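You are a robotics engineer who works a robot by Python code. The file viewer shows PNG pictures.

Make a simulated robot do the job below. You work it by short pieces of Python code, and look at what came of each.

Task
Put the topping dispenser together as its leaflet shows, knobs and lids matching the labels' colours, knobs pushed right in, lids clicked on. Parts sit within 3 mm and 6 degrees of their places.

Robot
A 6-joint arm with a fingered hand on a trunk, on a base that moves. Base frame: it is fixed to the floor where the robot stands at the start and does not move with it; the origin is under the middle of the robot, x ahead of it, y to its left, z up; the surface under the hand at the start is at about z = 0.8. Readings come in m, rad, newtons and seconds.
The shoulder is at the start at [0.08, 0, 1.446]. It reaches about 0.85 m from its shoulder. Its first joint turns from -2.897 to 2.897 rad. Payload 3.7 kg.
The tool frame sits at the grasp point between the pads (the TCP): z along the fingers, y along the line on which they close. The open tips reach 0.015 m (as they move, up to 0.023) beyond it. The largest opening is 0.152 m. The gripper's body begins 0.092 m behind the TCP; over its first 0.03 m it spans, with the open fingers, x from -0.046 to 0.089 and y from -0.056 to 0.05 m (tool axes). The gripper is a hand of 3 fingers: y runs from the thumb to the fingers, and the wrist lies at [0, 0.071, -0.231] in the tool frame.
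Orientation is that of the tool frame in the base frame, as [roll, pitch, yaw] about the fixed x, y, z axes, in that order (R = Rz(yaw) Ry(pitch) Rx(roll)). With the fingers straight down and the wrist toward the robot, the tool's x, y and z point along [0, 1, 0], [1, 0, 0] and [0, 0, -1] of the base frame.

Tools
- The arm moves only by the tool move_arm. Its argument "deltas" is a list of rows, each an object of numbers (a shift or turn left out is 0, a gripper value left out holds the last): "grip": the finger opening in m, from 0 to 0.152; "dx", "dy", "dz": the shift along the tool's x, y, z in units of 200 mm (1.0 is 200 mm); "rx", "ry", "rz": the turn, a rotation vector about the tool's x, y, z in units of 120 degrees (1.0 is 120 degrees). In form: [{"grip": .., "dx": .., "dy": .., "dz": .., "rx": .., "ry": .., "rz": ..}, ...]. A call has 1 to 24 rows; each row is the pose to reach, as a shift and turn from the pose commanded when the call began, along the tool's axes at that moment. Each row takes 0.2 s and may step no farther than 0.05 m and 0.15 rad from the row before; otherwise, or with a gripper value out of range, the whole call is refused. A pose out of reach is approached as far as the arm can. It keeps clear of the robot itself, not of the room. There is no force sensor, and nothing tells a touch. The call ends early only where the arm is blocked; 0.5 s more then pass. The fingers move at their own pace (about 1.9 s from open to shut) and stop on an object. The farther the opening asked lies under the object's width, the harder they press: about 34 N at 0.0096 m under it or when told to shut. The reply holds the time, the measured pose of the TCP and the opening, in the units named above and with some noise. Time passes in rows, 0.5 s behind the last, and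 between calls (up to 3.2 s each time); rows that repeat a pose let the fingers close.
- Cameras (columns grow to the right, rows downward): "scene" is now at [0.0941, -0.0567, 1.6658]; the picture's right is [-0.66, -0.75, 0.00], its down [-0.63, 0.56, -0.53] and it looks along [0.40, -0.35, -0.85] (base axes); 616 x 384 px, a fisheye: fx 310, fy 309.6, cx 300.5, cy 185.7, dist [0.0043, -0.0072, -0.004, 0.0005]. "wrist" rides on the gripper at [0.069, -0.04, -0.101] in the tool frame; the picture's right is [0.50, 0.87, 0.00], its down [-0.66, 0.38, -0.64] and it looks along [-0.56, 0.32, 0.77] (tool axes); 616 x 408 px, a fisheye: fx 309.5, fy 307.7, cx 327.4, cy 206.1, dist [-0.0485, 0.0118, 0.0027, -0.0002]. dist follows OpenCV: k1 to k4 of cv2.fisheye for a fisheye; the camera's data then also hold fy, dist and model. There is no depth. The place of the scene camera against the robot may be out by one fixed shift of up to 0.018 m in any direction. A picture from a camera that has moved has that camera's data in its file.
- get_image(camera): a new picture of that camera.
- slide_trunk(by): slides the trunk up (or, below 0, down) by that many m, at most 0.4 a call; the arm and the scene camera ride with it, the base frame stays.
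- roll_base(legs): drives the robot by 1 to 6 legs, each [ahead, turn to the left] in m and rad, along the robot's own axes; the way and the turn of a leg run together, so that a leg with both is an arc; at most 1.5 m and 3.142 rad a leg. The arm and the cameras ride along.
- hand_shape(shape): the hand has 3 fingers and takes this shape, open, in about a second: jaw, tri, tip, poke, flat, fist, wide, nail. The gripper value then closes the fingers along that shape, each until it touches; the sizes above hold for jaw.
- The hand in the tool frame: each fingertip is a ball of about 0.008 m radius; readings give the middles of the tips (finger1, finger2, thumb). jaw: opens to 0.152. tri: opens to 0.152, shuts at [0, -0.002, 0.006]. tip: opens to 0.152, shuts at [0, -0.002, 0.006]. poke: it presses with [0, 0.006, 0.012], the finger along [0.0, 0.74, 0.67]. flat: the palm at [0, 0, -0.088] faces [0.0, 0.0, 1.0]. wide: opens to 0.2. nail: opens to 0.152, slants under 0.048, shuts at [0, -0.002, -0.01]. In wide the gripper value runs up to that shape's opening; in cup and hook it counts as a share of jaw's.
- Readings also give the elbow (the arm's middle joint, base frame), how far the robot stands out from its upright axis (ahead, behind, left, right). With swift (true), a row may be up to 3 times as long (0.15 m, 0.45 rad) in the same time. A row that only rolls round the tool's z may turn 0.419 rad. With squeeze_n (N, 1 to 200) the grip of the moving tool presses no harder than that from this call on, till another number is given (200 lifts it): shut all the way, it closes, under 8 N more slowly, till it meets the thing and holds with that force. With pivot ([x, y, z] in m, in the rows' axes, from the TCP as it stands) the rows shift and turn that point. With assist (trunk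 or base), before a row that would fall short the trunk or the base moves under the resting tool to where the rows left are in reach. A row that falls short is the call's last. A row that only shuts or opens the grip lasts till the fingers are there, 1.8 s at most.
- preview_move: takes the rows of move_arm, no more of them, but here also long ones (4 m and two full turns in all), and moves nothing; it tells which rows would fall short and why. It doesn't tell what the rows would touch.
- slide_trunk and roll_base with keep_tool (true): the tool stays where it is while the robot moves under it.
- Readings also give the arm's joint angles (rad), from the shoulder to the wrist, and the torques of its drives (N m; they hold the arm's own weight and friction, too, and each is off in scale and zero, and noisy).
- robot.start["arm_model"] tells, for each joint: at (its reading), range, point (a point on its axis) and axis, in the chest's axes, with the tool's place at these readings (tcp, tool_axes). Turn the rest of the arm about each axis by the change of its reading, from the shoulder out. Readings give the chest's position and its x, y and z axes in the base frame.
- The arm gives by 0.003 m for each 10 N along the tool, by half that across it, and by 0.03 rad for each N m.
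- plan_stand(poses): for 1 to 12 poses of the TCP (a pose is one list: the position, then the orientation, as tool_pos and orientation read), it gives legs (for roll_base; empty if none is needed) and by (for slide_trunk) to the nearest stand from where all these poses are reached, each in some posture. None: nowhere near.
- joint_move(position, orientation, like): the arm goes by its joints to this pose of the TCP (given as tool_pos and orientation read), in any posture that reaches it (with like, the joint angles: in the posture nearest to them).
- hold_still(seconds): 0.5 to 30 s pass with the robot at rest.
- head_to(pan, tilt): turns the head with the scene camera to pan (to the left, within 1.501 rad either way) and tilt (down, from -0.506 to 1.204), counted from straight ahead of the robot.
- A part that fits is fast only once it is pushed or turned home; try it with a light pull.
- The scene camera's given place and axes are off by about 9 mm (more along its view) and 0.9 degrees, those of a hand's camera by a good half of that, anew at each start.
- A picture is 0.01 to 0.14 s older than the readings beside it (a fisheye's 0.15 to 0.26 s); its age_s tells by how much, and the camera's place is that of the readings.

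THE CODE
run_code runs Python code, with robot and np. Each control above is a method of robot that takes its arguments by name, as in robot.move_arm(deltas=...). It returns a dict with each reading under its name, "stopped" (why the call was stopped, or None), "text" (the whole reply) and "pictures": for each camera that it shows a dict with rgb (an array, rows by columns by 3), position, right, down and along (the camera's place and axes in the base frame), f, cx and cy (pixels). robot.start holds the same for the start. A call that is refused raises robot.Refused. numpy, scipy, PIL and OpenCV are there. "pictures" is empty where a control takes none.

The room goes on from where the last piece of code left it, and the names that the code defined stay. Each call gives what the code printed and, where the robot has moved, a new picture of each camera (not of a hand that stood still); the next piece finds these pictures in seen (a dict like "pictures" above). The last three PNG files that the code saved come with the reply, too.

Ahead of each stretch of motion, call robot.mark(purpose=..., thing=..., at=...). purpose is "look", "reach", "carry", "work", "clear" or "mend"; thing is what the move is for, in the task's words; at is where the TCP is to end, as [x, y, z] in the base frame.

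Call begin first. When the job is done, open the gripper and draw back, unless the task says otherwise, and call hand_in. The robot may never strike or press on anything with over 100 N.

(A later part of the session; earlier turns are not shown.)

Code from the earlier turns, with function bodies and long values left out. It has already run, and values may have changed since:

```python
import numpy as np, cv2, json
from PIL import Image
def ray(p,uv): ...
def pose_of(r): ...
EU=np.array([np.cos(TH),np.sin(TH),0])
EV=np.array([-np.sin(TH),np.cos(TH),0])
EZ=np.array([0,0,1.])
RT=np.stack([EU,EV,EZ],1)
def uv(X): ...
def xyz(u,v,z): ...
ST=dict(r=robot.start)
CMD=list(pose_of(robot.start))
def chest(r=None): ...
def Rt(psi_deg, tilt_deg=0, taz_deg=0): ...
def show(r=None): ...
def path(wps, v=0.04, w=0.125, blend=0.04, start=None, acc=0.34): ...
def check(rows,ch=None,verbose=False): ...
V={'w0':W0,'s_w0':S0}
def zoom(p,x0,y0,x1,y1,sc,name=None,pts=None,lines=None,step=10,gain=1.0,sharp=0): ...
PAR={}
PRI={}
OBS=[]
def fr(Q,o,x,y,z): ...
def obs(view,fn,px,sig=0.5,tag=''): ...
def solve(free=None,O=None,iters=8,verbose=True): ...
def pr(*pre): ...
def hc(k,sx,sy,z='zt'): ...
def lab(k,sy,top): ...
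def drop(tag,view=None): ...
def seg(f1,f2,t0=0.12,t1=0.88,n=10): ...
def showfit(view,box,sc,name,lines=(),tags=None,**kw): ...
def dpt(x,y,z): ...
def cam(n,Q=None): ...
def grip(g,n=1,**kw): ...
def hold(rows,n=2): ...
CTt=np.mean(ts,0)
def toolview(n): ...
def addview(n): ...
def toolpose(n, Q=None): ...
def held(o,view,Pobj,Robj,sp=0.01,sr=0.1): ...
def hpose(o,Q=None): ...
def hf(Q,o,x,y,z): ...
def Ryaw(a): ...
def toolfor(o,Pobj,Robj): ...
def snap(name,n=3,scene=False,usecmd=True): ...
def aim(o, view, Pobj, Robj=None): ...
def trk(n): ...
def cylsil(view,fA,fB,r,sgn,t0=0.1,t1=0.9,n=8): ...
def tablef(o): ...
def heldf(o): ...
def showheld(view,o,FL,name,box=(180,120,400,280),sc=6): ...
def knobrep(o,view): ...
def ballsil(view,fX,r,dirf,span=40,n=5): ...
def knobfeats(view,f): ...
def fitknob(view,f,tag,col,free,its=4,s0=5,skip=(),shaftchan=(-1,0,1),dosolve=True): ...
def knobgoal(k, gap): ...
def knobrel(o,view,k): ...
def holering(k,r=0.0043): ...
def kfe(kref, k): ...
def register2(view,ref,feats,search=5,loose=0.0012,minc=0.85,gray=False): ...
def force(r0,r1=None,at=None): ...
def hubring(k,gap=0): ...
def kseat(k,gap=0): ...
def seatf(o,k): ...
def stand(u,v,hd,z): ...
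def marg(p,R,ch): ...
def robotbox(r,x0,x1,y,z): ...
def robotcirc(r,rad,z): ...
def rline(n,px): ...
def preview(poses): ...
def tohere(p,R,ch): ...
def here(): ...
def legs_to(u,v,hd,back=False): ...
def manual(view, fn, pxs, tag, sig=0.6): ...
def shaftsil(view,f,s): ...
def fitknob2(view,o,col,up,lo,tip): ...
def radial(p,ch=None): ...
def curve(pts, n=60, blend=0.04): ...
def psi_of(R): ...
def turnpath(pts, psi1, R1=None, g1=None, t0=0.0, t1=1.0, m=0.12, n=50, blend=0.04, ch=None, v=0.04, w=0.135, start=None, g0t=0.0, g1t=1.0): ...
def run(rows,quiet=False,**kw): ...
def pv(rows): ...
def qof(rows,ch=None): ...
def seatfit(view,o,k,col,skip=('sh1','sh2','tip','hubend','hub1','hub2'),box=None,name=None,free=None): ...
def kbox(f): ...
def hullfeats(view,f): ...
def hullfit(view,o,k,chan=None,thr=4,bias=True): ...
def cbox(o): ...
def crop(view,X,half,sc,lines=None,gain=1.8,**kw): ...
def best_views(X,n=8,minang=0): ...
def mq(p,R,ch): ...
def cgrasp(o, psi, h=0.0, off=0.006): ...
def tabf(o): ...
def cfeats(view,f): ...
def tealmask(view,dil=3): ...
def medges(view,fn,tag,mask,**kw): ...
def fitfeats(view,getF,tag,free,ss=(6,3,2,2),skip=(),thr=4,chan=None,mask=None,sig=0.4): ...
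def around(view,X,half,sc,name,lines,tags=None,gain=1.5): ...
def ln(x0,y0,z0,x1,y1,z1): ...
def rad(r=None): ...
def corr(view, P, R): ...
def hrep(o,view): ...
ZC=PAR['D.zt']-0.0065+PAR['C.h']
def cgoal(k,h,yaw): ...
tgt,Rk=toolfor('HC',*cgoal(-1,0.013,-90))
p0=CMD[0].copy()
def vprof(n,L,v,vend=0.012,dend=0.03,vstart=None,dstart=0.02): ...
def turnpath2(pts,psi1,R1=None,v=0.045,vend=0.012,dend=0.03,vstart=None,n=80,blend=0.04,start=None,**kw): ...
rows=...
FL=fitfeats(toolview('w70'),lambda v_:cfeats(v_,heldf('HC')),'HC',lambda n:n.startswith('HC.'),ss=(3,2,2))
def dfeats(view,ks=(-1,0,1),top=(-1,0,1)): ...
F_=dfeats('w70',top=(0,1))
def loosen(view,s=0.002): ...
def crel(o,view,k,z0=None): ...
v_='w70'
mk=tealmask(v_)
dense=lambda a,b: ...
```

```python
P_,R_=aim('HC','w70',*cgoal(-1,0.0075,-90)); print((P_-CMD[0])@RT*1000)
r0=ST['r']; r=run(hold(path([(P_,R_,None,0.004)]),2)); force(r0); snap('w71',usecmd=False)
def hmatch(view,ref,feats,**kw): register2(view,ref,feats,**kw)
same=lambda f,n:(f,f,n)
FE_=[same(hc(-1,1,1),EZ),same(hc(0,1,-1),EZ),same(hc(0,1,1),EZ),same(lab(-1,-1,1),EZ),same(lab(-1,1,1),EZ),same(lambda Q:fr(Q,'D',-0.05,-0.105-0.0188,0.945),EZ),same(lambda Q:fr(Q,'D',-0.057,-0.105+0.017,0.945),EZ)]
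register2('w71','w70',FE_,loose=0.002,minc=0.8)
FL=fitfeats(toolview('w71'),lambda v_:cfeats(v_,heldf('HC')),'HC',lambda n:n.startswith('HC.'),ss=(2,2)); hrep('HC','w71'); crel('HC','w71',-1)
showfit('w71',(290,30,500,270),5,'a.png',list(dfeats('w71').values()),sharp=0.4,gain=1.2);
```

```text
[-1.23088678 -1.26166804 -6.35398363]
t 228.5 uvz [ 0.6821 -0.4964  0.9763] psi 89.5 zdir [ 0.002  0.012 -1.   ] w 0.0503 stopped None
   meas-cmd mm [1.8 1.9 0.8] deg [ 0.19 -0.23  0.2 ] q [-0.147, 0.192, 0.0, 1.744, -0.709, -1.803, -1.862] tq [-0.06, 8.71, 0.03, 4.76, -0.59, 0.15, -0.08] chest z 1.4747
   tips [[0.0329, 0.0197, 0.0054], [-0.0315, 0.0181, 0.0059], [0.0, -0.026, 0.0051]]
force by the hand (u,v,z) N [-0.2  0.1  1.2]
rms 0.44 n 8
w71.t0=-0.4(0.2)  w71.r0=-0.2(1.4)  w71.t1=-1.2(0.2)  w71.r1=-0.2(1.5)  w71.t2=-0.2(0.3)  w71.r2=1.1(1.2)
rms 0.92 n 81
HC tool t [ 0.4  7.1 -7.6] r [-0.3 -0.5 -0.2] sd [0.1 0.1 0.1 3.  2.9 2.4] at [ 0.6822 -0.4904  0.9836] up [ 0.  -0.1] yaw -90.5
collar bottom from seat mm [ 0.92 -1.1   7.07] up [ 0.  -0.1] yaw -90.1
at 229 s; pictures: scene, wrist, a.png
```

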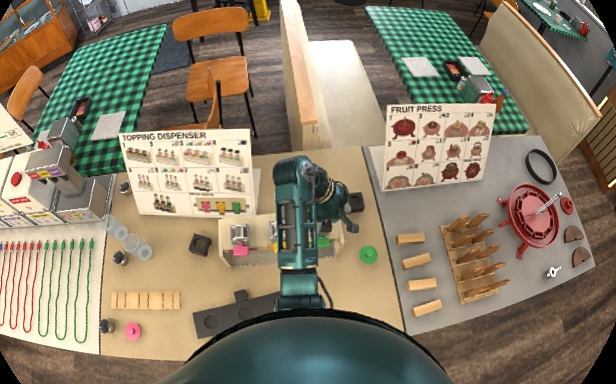

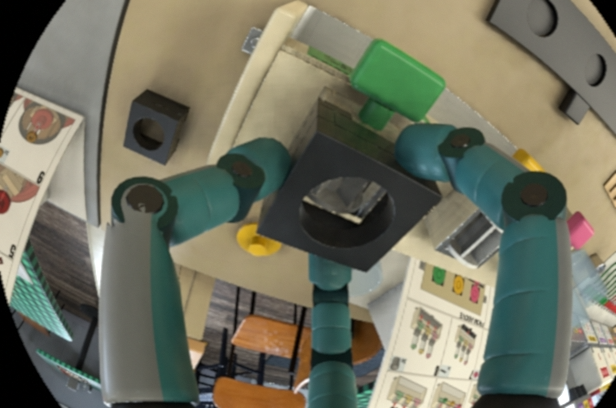

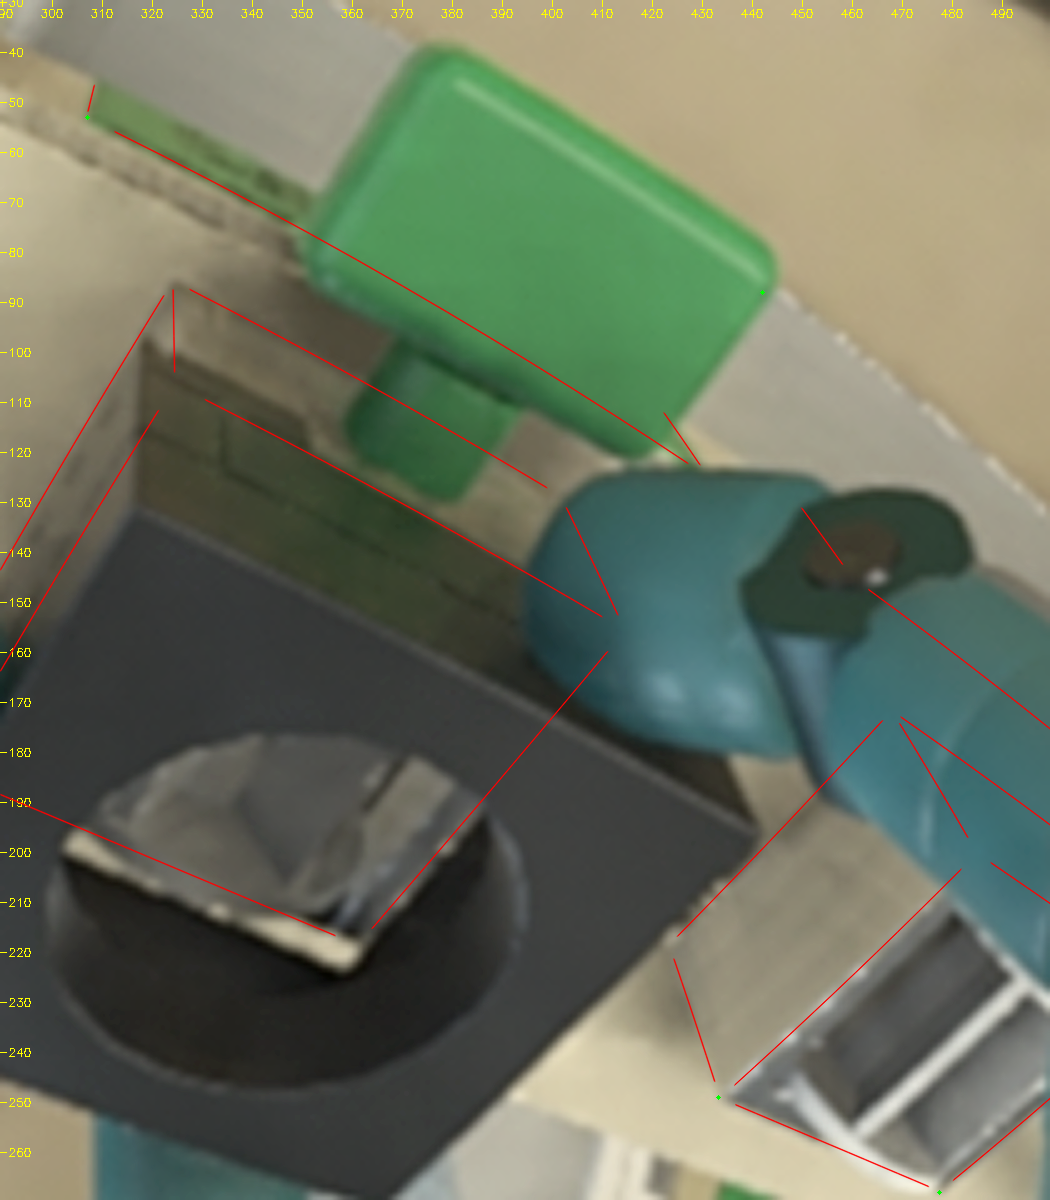

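```python
P_,R_=aim('HC','w71',*cgoal(-1,0.0072,-90)); print((P_-CMD[0])@RT*1000)
r0=ST['r']; rows=[(P_,R_,0.0)]*2+path([(P_-EZ*0.009,R_,None,0.003)],start=(P_,R_,0.0))
r=run(hold(rows,2)); force(r0); snap('w72',usecmd=False)
register2('w72','w71',FE_,loose=0.002,minc=0.8)
FL=fitfeats(toolview('w72'),lambda v_:cfeats(v_,heldf('HC')),'HC',lambda n:n.startswith('HC.'),ss=(4,2,2)); hrep('HC','w72'); crel('HC','w72',-1)
showfit('w72',(290,30,500,270),5,'a.png',list(dfeats('w72').values()),sharp=0.4,gain=1.2);
```

```text
[-0.90198988  1.16457682  0.14691321]
t 231.0 uvz [ 0.6806 -0.4962  0.9674] psi 89.5 zdir [ 0.002  0.01  -1.   ] w 0.0503 stopped None
   meas-cmd mm [1.2 0.9 0.8] deg [ 0.2  -0.23  0.12] q [-0.15, 0.183, 0.0, 1.723, -0.707, -1.785, -1.841] tq [0.21, 7.55, -0.4, 3.82, -0.24, 0.04, -0.08] chest z 1.4744
   tips [[0.0329, 0.0197, 0.0054], [-0.0315, 0.0181, 0.0059], [0.0, -0.026, 0.0051]]
force by the hand (u,v,z) N [-0.   0.3 -3.7]
rms 0.69 n 8
w72.t0=0.3(0.2)  w72.r0=-0.5(1.4)  w72.t1=-0.6(0.2)  w72.r1=0.0(1.4)  w72.t2=-0.4(0.3)  w72.r2=1.4(1.2)
rms 0.68 n 85
HC tool t [ 0.4  7.2 -7.8] r [-0.2 -0.8 -0.2] sd [0.1 0.1 0.1 2.9 2.7 2.2] at [ 0.6809 -0.4891  0.976 ] up [0.  0.2] yaw -90.5
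collar bottom from seat mm [-0.38  0.03 -0.58] up [0.  0.2] yaw -90.1
at 231 s; pictures: scene, wrist, a.png
```

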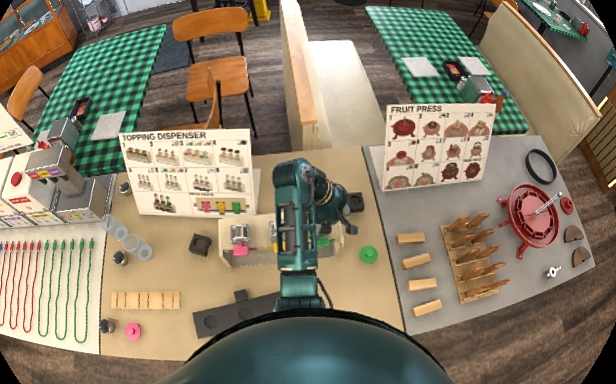

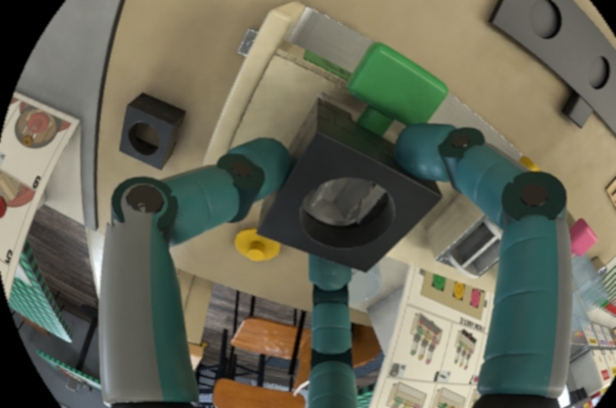

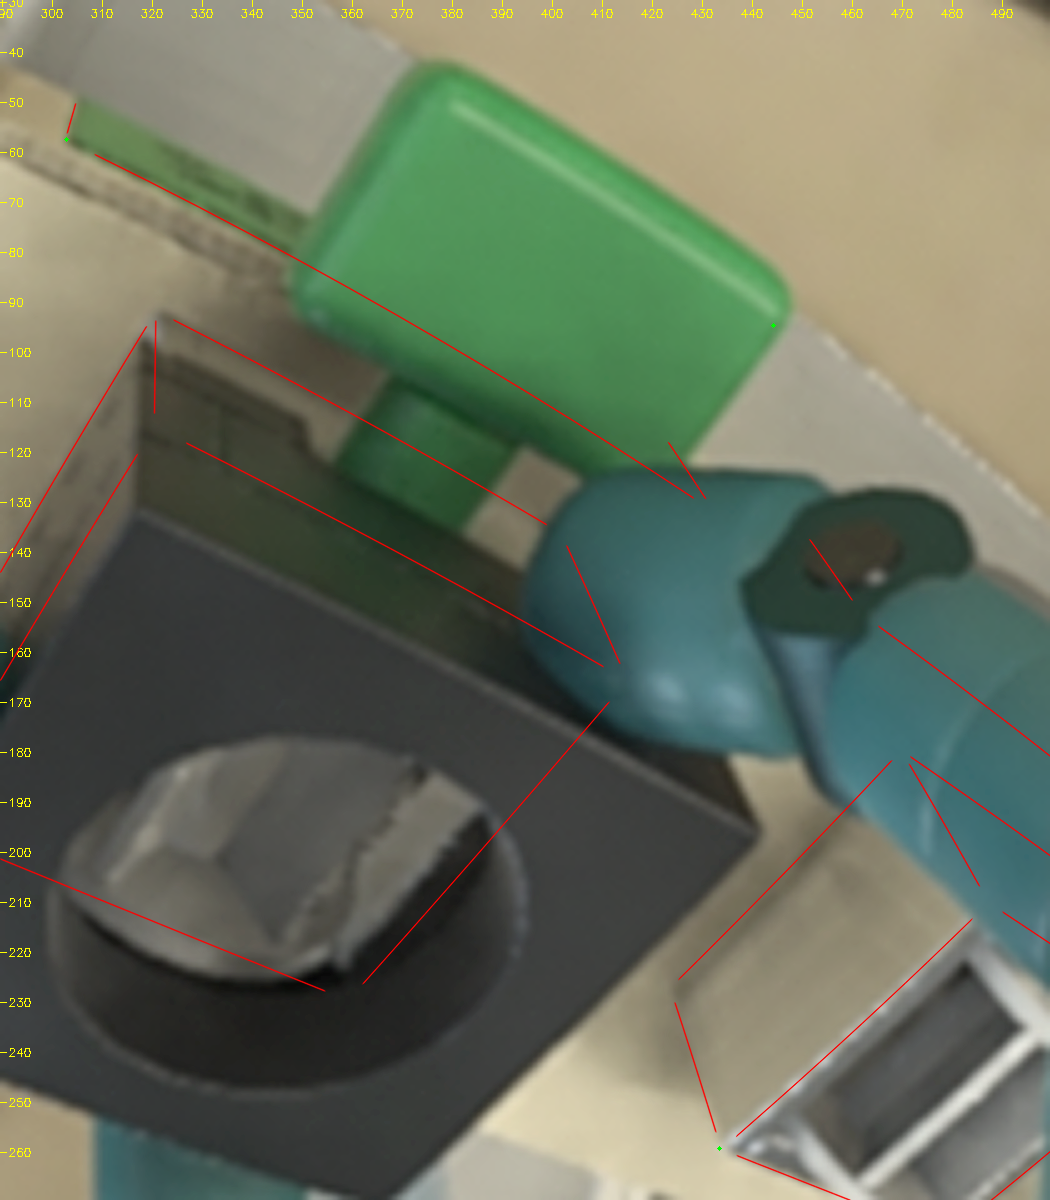

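```python
robot.mark(purpose='work',thing='black collar',at=[float(x) for x in CMD[0]-EZ*0.0025])
r=run(hold([(CMD[0]-EZ*0.0025,CMD[1],0.0)],2)); force(r0); snap('w73',usecmd=False)
register2('w73','w72',FE_,loose=0.002,minc=0.8)
FL=fitfeats(toolview('w73'),lambda v_:cfeats(v_,heldf('HC')),'HC',lambda n:n.startswith('HC.'),ss=(4,2,2)); hrep('HC','w73'); crel('HC','w73',-1)
```

```text
t 232.1 uvz [ 0.6817 -0.4971  0.9667] psi 89.5 zdir [ 0.002  0.01  -1.   ] w 0.0508 stopped None
   meas-cmd mm [ 2.3 -0.   2.6] deg [ 0.2  -0.23  0.12] q [-0.148, 0.187, 0.0, 1.716, -0.705, -1.78, -1.84] tq [0.01, 6.31, -0.28, 2.71, -0.01, 0.37, 0.16] chest z 1.4763
   tips [[0.0329, 0.0197, 0.0054], [-0.031, 0.0187, 0.0053], [0.0, -0.026, 0.0051]]
force by the hand (u,v,z) N [ 2.1 -0.5 -9.4]
rms 1.03 n 14
  off w73 Dm [ 0.5 -1.5]
w73.t0=0.1(0.2)  w73.r0=-0.1(1.4)  w73.t1=0.4(0.1)  w73.r1=-0.5(1.4)  w73.t2=1.2(0.3)  w73.r2=-0.0(1.1)
rms 0.62 n 86
HC tool t [ 0.5  7.2 -8.3] r [-0.3 -0.8 -0.3] sd [0.1 0.1 0.1 2.8 2.7 2.1] at [ 0.6808 -0.4892  0.9761] up [-0.   0.2] yaw -90.6
collar bottom from seat mm [-0.44 -0.06 -0.46] up [-0.   0.2] yaw -90.2
at 232 s; pictures: scene, wrist
```

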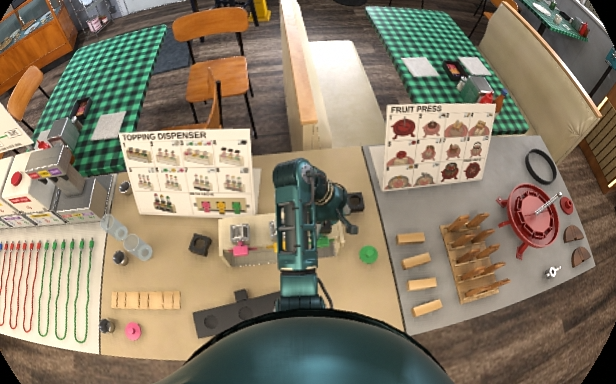

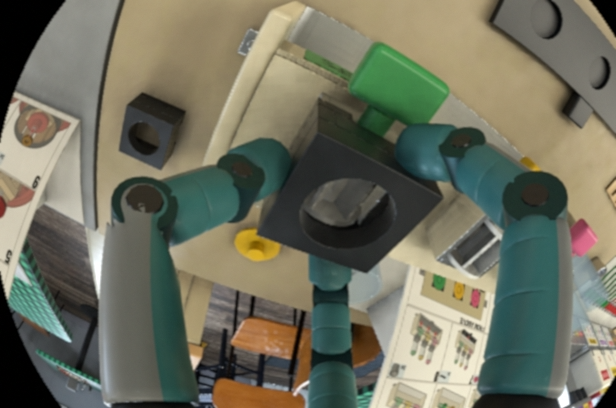

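```python
ZC=0.976
def release(g,up=0.002,rmin=None):
    r=run([(CMD[0]+EZ*up,CMD[1],g)],quiet=True)
    if rad().min()<(g/2+0.0085)-0.006: r=grip(g,1,quiet=True)
    print('released',rad()); return r
robot.mark(purpose='clear',thing='black collar',at=[float(x) for x in CMD[0]+EZ*0.04])
release(0.078,0.003)
DZ=-0.115
pg,Rg=cgrasp('CA',129.4,0.045)
robot.mark(purpose='reach',thing='black collar',at=[float(x) for x in cgrasp('CA',129.4)[0]])
p0=CMD[0].copy()
rows=turnpath2([p0+EZ*0.045,xyz(0.70,-0.30,1.01),pg-EZ*DZ],psi_of(Rg),Rg,t0=0.1,t1=0.8,m=0.05,blend=[0.02,0.05],vend=0.025,vstart=0.012)
assert check(rows); pv(rows); print([uv(x[0]).tolist() for x in rows[:6]])
r=run(hold(rows,1))
def trunk(by):
    r=robot.slide_trunk(by=by); ST['r']=r; p,R=pose_of(r); CMD[0]=CMD[0]+EZ*by; show(); return r
r=trunk(DZ)
snap('w74',scene=True,usecmd=False)
FL=fitfeats('w74',lambda v_:cfeats(v_,tabf('CA')),'CA2',lambda n:n.startswith('CA.'),ss=(7,4,2,2)); pr('CA.'); trk('w74')
around('w74',fr(PAR,'CA',0,0,0.82),90,6,'a.png',FL,['CA2']);
```

```text
released [0.04972575 0.04816607 0.0471    ]
psi 89.4 -> 129.4 max tilt 0.0
rows 14 min margin 0.08 max joint step 0.15 lowest elbow 1.15 end q [-1.    0.55  1.21 -0.71 -1.77 -1.63]
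preview: every row is in reach
fingertips at the last pose, as now bent (base frame): [[0.595, -0.32, 0.983], [0.674, -0.288, 0.983], [0.662, -0.37, 0.983]]
[[0.6793, -0.4971, 0.9693], [0.6793, -0.4971, 0.977], [0.6794, -0.4963, 0.9989], [0.6832, -0.4603, 1.0117], [0.6877, -0.4175, 1.0113], [0.6922, -0.3746, 1.0108]]
t 236.8 uvz [ 0.7123 -0.1224  0.9887] psi 129.5 zdir [ 0.004  0.003 -1.   ] w 0.0786 stopped None
   meas-cmd mm [1.4 2.5 0.5] deg [ 0.16 -0.24  0.11] q [-1.0, 0.557, 0.0, 1.206, -0.714, -1.768, -1.63] tq [0.4, 13.66, -0.3, 4.53, -0.54, 0.05, -0.04] chest z 1.4748
   tips [[0.0411, 0.0237, 0.0061], [-0.0421, 0.0234, 0.0059], [0.0, -0.0471, 0.0065]]
t 238.8 uvz [ 0.712  -0.1236  0.8743] psi 129.5 zdir [ 0.004  0.003 -1.   ] w 0.0786 stopped None
   meas-cmd mm [1.2 1.3 1.1] deg [ 0.16 -0.24  0.11] q [-1.0, 0.555, 0.0, 1.208, -0.714, -1.768, -1.63] tq [0.35, 13.84, -0.49, 4.09, -0.49, 0.08, -0.04] chest z 1.3608
   tips [[0.0411, 0.0237, 0.0061], [-0.0421, 0.0234, 0.0059], [0.0, -0.0471, 0.0065]]
rms 1.53 n 71
  off w74 CA2 [ 0.8  1.6  0.5 -0.4 -0.  -1.6]
CA.u=708.7(0.1)  CA.v=-129.4(0.1)  CA.a=1180.4(4.0)
w74 true-cmd [1.11 2.39 1.69] [ 1.7 -3.7  2.4]
at 239 s; pictures: scene, wrist, a.png
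```

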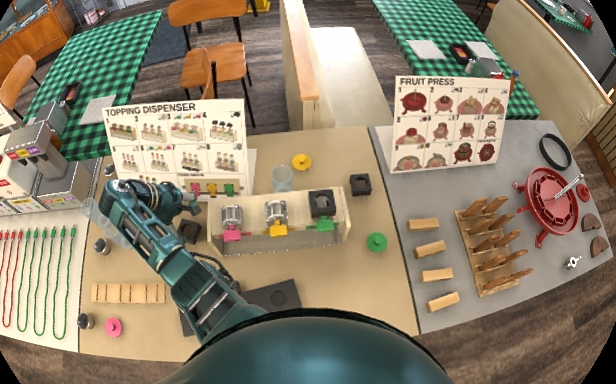

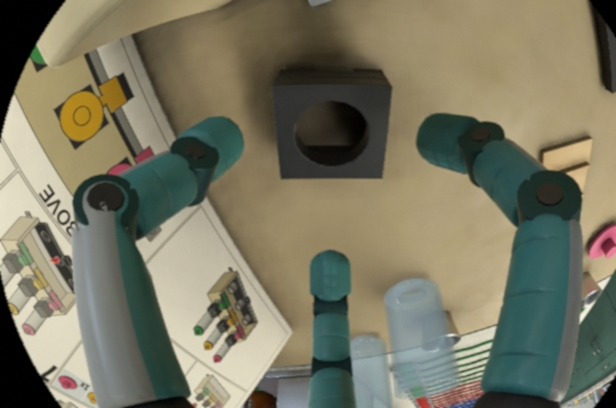

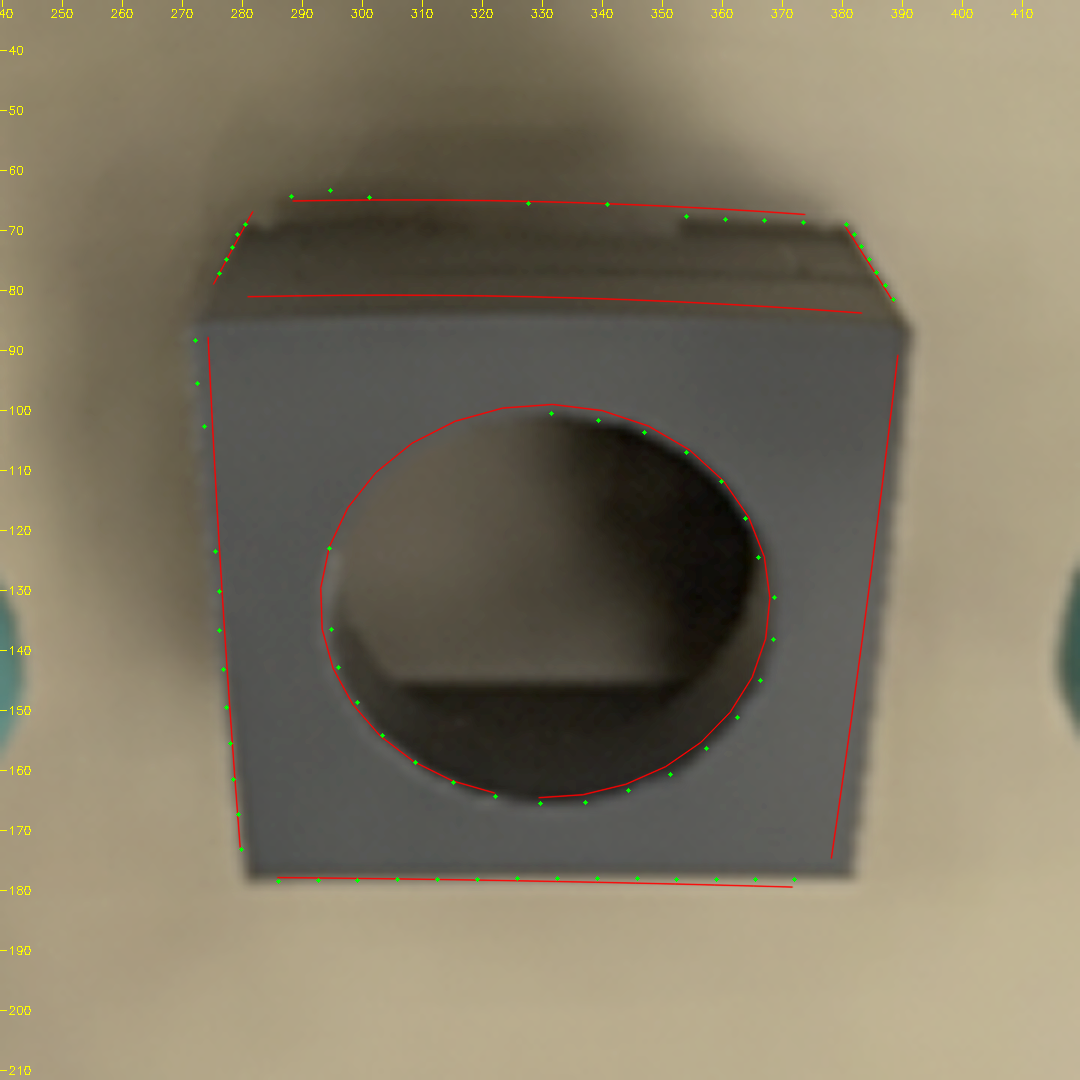

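```python
PAR['CA.a']=1.21-np.pi/2; PRI['CA.a']=(PAR['CA.a'],1.0); drop('CA'); PAR['CA.u']-=0.0005; PAR['CA.v']+=0.0007
FL=fitfeats('w74',lambda v_:cfeats(v_,tabf('CA')),'CA2',lambda n:n.startswith('CA.') or n=='w74.t2',ss=(5,3,2,2),thr=2.5); pr('CA.','w74.')
around('w74',fr(PAR,'CA',0,0,0.82),90,6,'a.png',FL,['CA2'])
c_,A_=chest()
for dz in (0.03,0,-0.02,-0.04,-0.06):
    ch=(c_+[0,0,dz],A_)
    print(dz,'CA69',mq(*cgrasp('CA',69.4),ch),mq(*cgrasp('CA',69.4,0.045),ch),'CA189',mq(*cgrasp('CA',189.4),ch),'CC58',mq(*cgrasp('CC',58),ch),'CC88',mq(*cgrasp('CC',88),ch),
      'pink180',[mq(dpt(0.007,0.105,z_),Rt(180),ch) for z_ in (0.968,1.0)],'yel150',[mq(dpt(0,0,z_),Rt(150),ch) for z_ in (0.968,1.0)],'yel120',[mq(dpt(0,0,z_),Rt(120),ch) for z_ in (0.968,1.0)])
```

```text
rms 0.6 n 104
CA.u=708.3(0.0)  CA.v=-128.7(0.1)  CA.a=-364.7(2.5)
w74.t0=0.0(0.0)  w74.r0=0.0(0.0)  w74.t1=0.0(0.0)  w74.r1=0.0(0.0)  w74.t2=-0.3(0.2)  w74.r2=0.0(0.0)
0.03 CA69 -9 -0.01 CA189 0.48 CC58 -9 CC88 0.31 pink180 [0.16, 0.13] yel150 [0.32, 0.2] yel120 [0.1, 0.01]
0 CA69 0.1 -0.16 CA189 0.43 CC58 -9 CC88 0.56 pink180 [0.13, 0.1] yel150 [0.21, 0.1] yel120 [0.01, -0.07]
-0.02 CA69 -0.04 -0.23 CA189 0.41 CC58 -9 CC88 0.63 pink180 [0.11, 0.08] yel150 [0.14, 0.02] yel120 [-0.04, -0.12]
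-0.04 CA69 -0.13 -0.3 CA189 0.38 CC58 0.3 CC88 0.57 pink180 [0.09, 0.04] yel150 [0.07, -0.05] yel120 [-0.09, -0.17]
-0.06 CA69 -0.22 -0.37 CA189 0.36 CC58 0.31 CC88 0.51 pink180 [0.07, -0.03] yel150 [-0.0, -0.11] yel120 [-0.14, -0.22]
at 239 s; pictures: a.png
```

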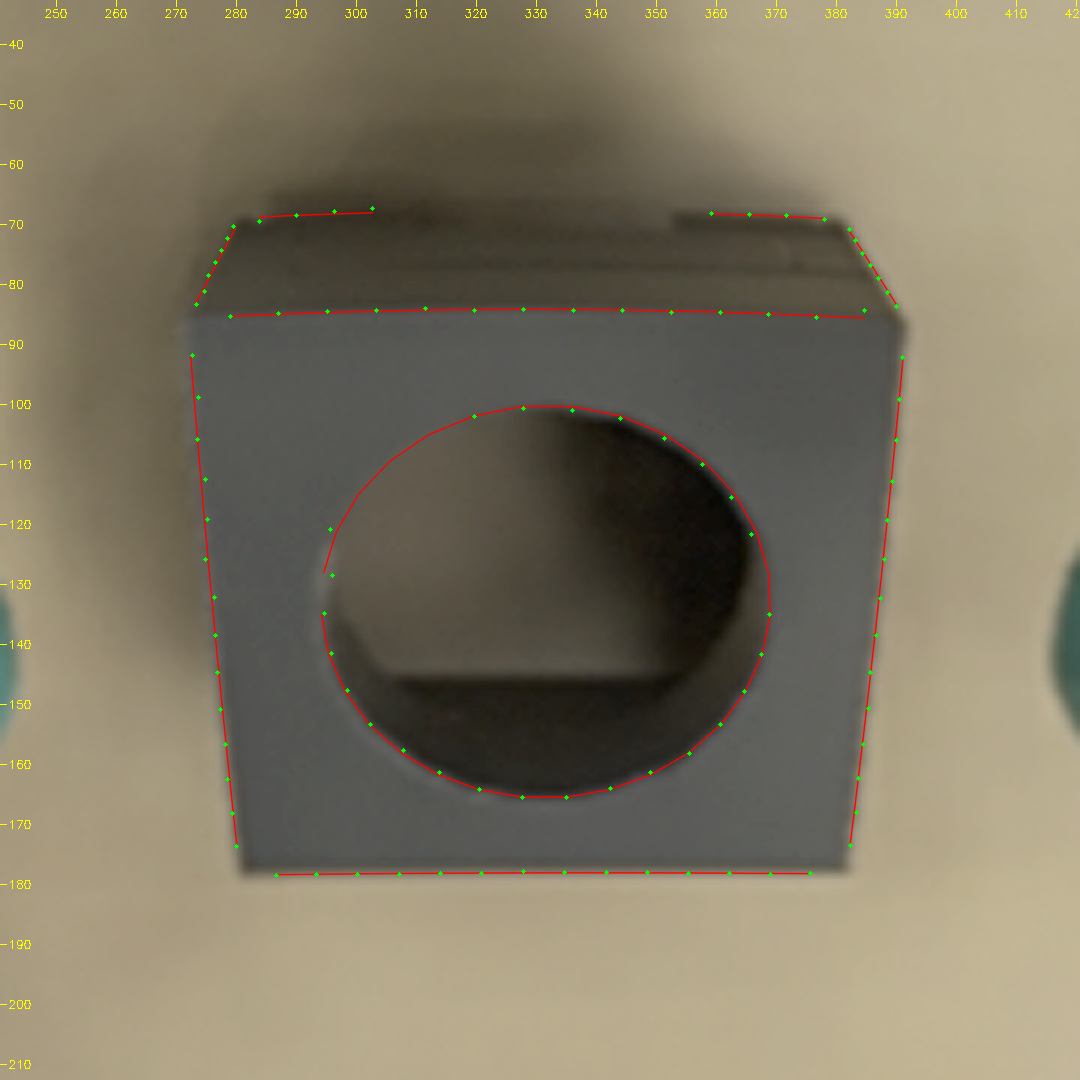

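```python
def onfinger(view,px,az_tool,off):
    C=V[toolview(view)]; d=ray(C,px); e=np.array([np.cos(az_tool),np.sin(az_tool),0]); n=np.array([-e[1],e[0],0]); n=n*np.sign(n@CTt)
    X=CTt+d*((off-CTt@n)/(d@n)); return np.round([X@e*1000,X[2]*1000],1)
im=zoom(V['w74'],60,100,260,408,4,None,sharp=0.4,gain=1.3); im2=zoom(V['w69'],60,100,300,408,4,None,sharp=0.4,gain=1.3); Image.fromarray(np.hstack([im,im2])).save('a.png')
for off in (0.010,0.012):
    print(off,'w74 thumb knuckle',onfinger('w74',(104,196),-np.pi/2,off),'outer',onfinger('w74',(73,200),-np.pi/2,off),'dip',onfinger('w74',(193,151),-np.pi/2,off),'prox',onfinger('w74',(105,400),-np.pi/2,off),onfinger('w74',(185,400),-np.pi/2,off))
    print(off,'w74 f1 knuckle',onfinger('w74',(548,193),np.pi/6,off),'outer',onfinger('w74',(581,196),np.pi/6,off),'dip',onfinger('w74',(478,135),np.pi/6,off))
    print(off,'w69 thumb knuckle',onfinger('w69',(143,199),-np.pi/2,off),'outer',onfinger('w69',(110,200),-np.pi/2,off),'dip',onfinger('w69',(243,169),-np.pi/2,off))
    print(off,'w65 thumb knuckle',onfinger('w65',(172,205),-np.pi/2,off),'outer',onfinger('w65',(140,203),-np.pi/2,off),'dip',onfinger('w65',(266,176),-np.pi/2,off))
```

```text
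0.01 w74 thumb knuckle [ 68.2 -52.8] outer [ 74.9 -58.4] dip [ 53.8 -20.9] prox [ 48.5 -96.6] [ 34.3 -90.9]
0.01 w74 f1 knuckle [ 69.2 -52.2] outer [ 76.5 -57.8] dip [ 63.1 -17.6]
0.01 w69 thumb knuckle [ 58.4 -48.1] outer [ 66.  -53.1] dip [ 36.2 -18.9]
0.01 w65 thumb knuckle [ 50.6 -45.8] outer [ 58.5 -49.7] dip [ 28.2 -17.3]
0.012 w74 thumb knuckle [ 67.2 -54.4] outer [ 73.7 -59.8] dip [ 53.3 -23.6] prox [ 48.2 -96.7] [ 34.4 -91.2]
0.012 w74 f1 knuckle [ 68.2 -53.8] outer [ 75.3 -59.3] dip [ 62.4 -20.4]
0.012 w69 thumb knuckle [ 57.7 -49.8] outer [ 65.1 -54.7] dip [ 36.3 -21.7]
0.012 w65 thumb knuckle [ 50.2 -47.6] outer [ 57.8 -51.4] dip [ 28.5 -20.1]
at 239 s; pictures: a.png
```

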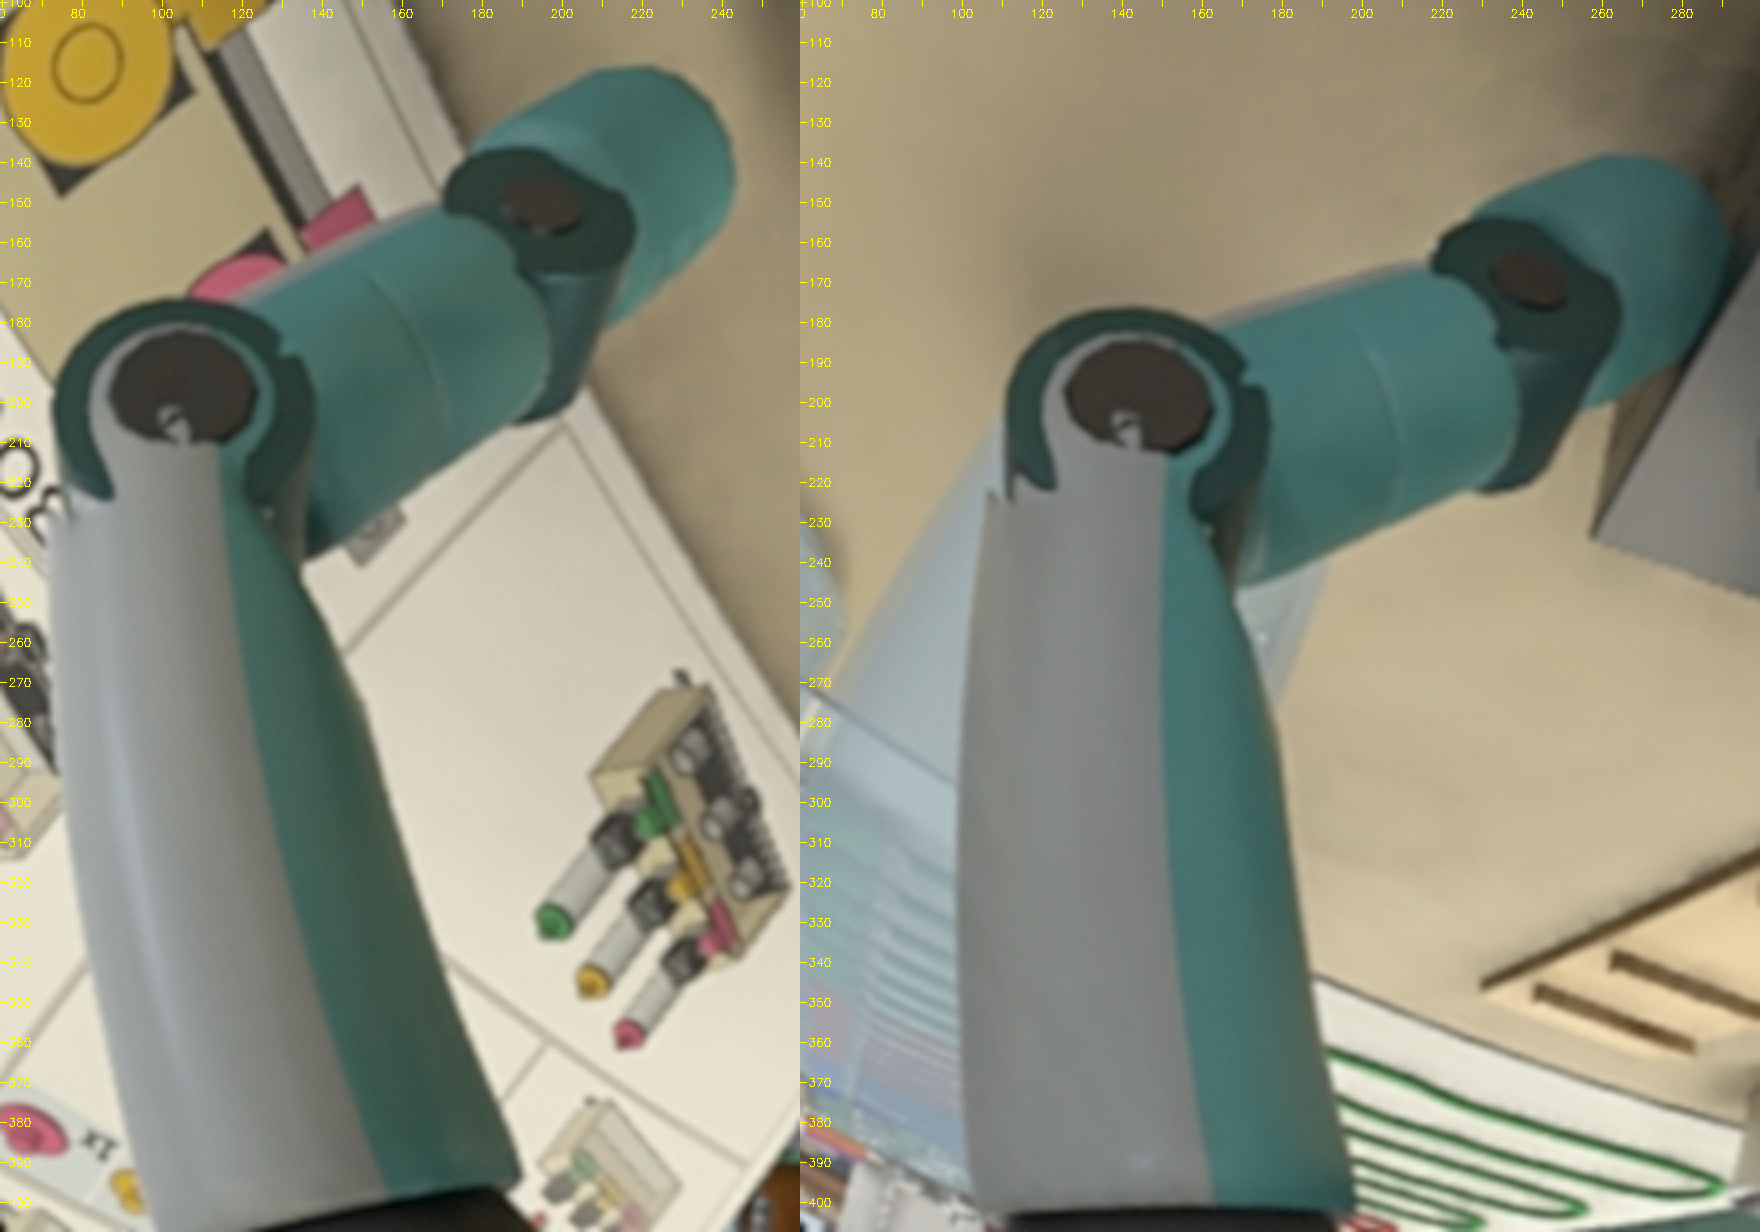

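```python
def squeeze(n,contact=None,tries=3,rows=None):
    r=run((rows or [])+[(rows[-1][0] if rows else CMD[0],rows[-1][1] if rows else CMD[1],0.0)],squeeze_n=n,quiet=True); print(rad())
    for i in range(tries):
        if contact is not None and (contact-rad()).min()>0.0008 : break
        old=rad(); r=grip(0.0,2,quiet=True); print(rad())
        if contact is None and np.abs(old-rad()).max()<0.001: break
    show(); return r
pg,Rg=cgrasp('CA',189.1,0.002,0.003); pc,Rc=corr('w74',pg,Rg); pc=pc+EV*0.001
rows=path([(pc+EZ*0.031,Rc,0.076,0.012),(pc,Rc,0.076,0.010)],blend=0.006); assert check(rows); print([(uv(x[0]).tolist(),round(psi_of(x[1]))) for x in rows])
r=run(hold(rows,1)); snap('w75',usecmd=False)
FL=fitfeats('w75',lambda v_:cfeats(v_,tabf('CA')),'CA2',lambda n:n.startswith('w75.'),ss=(5,3,2),thr=2.5); P_,R_=toolpose('w75'); print('true-goal',(P_-pg)@RT*1000)
around('w75',fr(PAR,'CA',0,0,0.82),130,4,'a.png',FL,['CA2']);
```

```text
rows 14 min margin 0.25 max joint step 0.13 lowest elbow 1.05 end q [-0.92  0.31  1.44 -0.37 -1.15 -2.56]
[([0.7108, -0.1251, 0.8729], 131), ([0.7105, -0.1255, 0.8721], 134), ([0.71, -0.1264, 0.8708], 140), ([0.7094, -0.1273, 0.8692], 147), ([0.7089, -0.1283, 0.8676], 154), ([0.7083, -0.1292, 0.866], 161), ([0.7078, -0.1302, 0.8644], 169), ([0.7072, -0.1311, 0.8625], 176), ([0.7066, -0.1321, 0.8599], -177), ([0.7061, -0.1329, 0.8537], -171), ([0.7061, -0.1329, 0.8438], -171), ([0.7061, -0.1329, 0.8355], -171), ([0.7061, -0.1329, 0.8305], -171), ([0.7061, -0.1329, 0.8288], -171)]
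t 241.8 uvz [ 0.707  -0.1303  0.8299] psi -170.8 zdir [ 0.    -0.004 -1.   ] w 0.0774 stopped None
   meas-cmd mm [0.9 2.7 1.1] deg [-0.   -0.03  0.27] q [-0.923, 0.316, 0.0, 1.442, -0.368, -1.159, -2.566] tq [0.02, 10.96, -0.31, 4.7, -0.36, 0.61, -0.07] chest z 1.3608
   tips [[0.0415, 0.0227, 0.0054], [-0.0414, 0.0243, 0.0056], [0.0, -0.0471, 0.0065]]
rms 1.04 n 106
  off w75 CA2 [-1.   1.5 -0.6]
  off w75 CA2 [1.8 0.3]
true-goal [0.64949736 0.88944736 0.76233769]
at 242 s; pictures: scene, wrist, a.png
```

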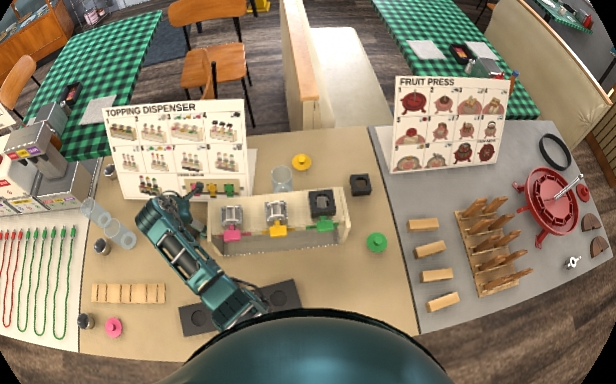

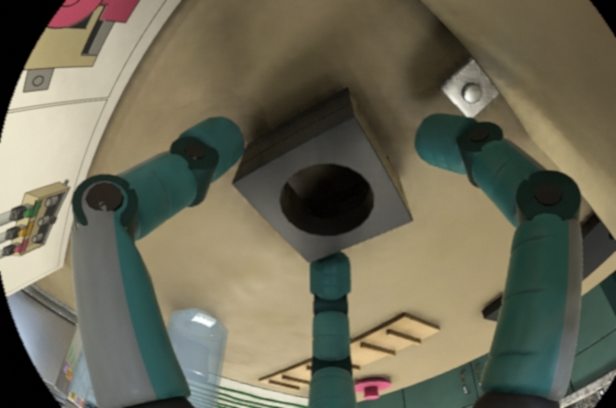

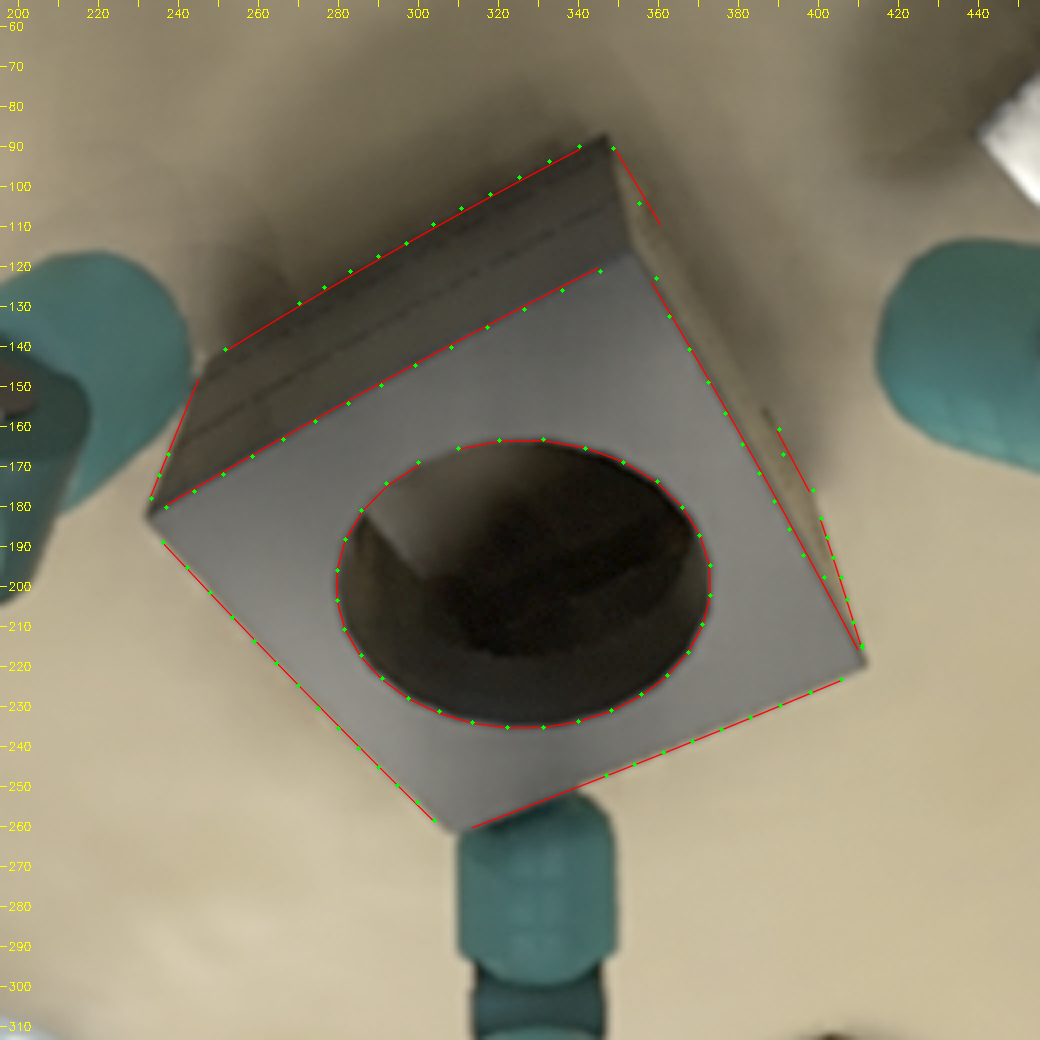

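```python
pc=CMD[0]-(P_-pg)+(EU*np.cos(np.radians(249))+EV*np.sin(np.radians(249)))*0.001
r=squeeze(16,np.array([0.031,0.0416,0.0416]),rows=[(pc,CMD[1],0.072)])
snap('w76',usecmd=False)
held('HC','w76',fr(PAR,'CA',0,0,PAR['zT']+PAR['C.h']+0.001),Ryaw(PAR['CA.a']))
FL=fitfeats(toolview('w76'),lambda v_:cfeats(v_,heldf('HC')),'HC',lambda n:n.startswith('HC.'),ss=(7,4,2,2),thr=3); hrep('HC','w76'); around('t_w76',hf(PAR,'HC',0.,0.,-0.01),120,4,'a.png',FL,['HC'])
tgt,Rk=toolfor('HC',*cgoal(0,0.012,-90)); print(uv(tgt),psi_of(Rk))
c_,A_=chest(); ch=(c_+EZ*0.03,A_); p0=CMD[0]+EZ*0.03; st=(p0,CMD[1],0.0)
rows=turnpath2([p0+EZ*0.07+EV*0.004,xyz(0.695,-0.16,1.003),xyz(0.68,-0.30,1.005),tgt+EZ*0.025+EV*0.003,tgt],psi_of(Rk),Rk,t0=0.25,t1=0.9,m=0.03,blend=[0.03,0.04,0.05,0.014],start=st,ch=ch,vstart=0.025)
check(rows,ch)
for p_,R_,g_ in rows: print(uv(p_),round(psi_of(R_)),np.round(RT.T@R_[:,2],2))
```

```text
[0.03628912 0.04207612 0.04230295]
[0.0239416  0.04207612 0.04230295]
[0.01312288 0.04207612 0.04230295]
[0.00398121 0.03955477 0.04050444]
t 245.6 uvz [ 0.7055 -0.1327  0.8289] psi -170.8 zdir [-0.    -0.002 -1.   ] w 0.0459 stopped None
   meas-cmd mm [0.4 2.  0.9] deg [ 0.11 -0.01  0.27] q [-0.92, 0.312, 0.0, 1.443, -0.367, -1.155, -2.567] tq [0.75, 10.67, -0.19, 4.93, -0.25, 0.5, -0.15] chest z 1.3608
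   tips [[0.0036, 0.0017, 0.0045], [-0.0343, 0.0197, 0.0047], [0.0006, -0.0405, 0.0066]]
rms 0.42 n 11
HC tool t [-0.9 -1.2 -7.5] r [ 1.9 -0.4 -1. ] sd [ 5.4  0.5  6.9 66.9 23.7 17.9] at [ 0.7081 -0.1299  0.8368] up [-1.1 -1.7] yaw -21.9
[ 0.6804 -0.3837  0.9806] 120.5722472829721
psi 189.0 -> 120.6 max tilt 8.0
rows 17 min margin 0.02 max joint step 0.15 lowest elbow 1.06 end q [-0.46  0.24  2.05 -0.71 -1.97 -2.28]
[ 0.7051 -0.1345  0.8623] -171 [-0. -0. -1.]
[ 0.7051 -0.1337  0.8771] -171 [-0. -0. -1.]
[ 0.705  -0.1323  0.9106] -171 [-0. -0. -1.]
[ 0.7017 -0.1407  0.9533] -172 [-0. -0. -1.]
[ 0.698  -0.1522  0.9799] -179 [-0. -0. -1.]
[ 0.6942 -0.1723  0.9977] 173 [-0.01 -0.   -1.  ]
[ 0.6908 -0.1988  1.0035] 166 [-0.01 -0.   -1.  ]
[ 0.6879 -0.2262  1.0039] 158 [-0.02  0.   -1.  ]
[ 0.685  -0.2536  1.0043] 151 [-0.02  0.   -1.  ]
[ 0.6825 -0.2809  1.0047] 143 [-0.02  0.01 -1.  ]
[ 0.6809 -0.3065  1.005 ] 136 [ 0.03  0.02 -1.  ]
[ 0.6802 -0.3321  1.0052] 129 [ 0.08  0.03 -1.  ]
[ 0.6803 -0.3593  1.0054] 122 [ 0.1   0.02 -0.99]
[ 0.6804 -0.3804  0.9996] 121 [ 0.03  0.01 -1.  ]
[ 0.6804 -0.3828  0.9883] 121 [-0.02  0.01 -1.  ]
[ 0.6804 -0.3835  0.9825] 121 [-0.03  0.01 -1.  ]
[ 0.6804 -0.3837  0.9806] 121 [-0.04  0.01 -1.  ]
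at 246 s; pictures: scene, wrist, a.png
```

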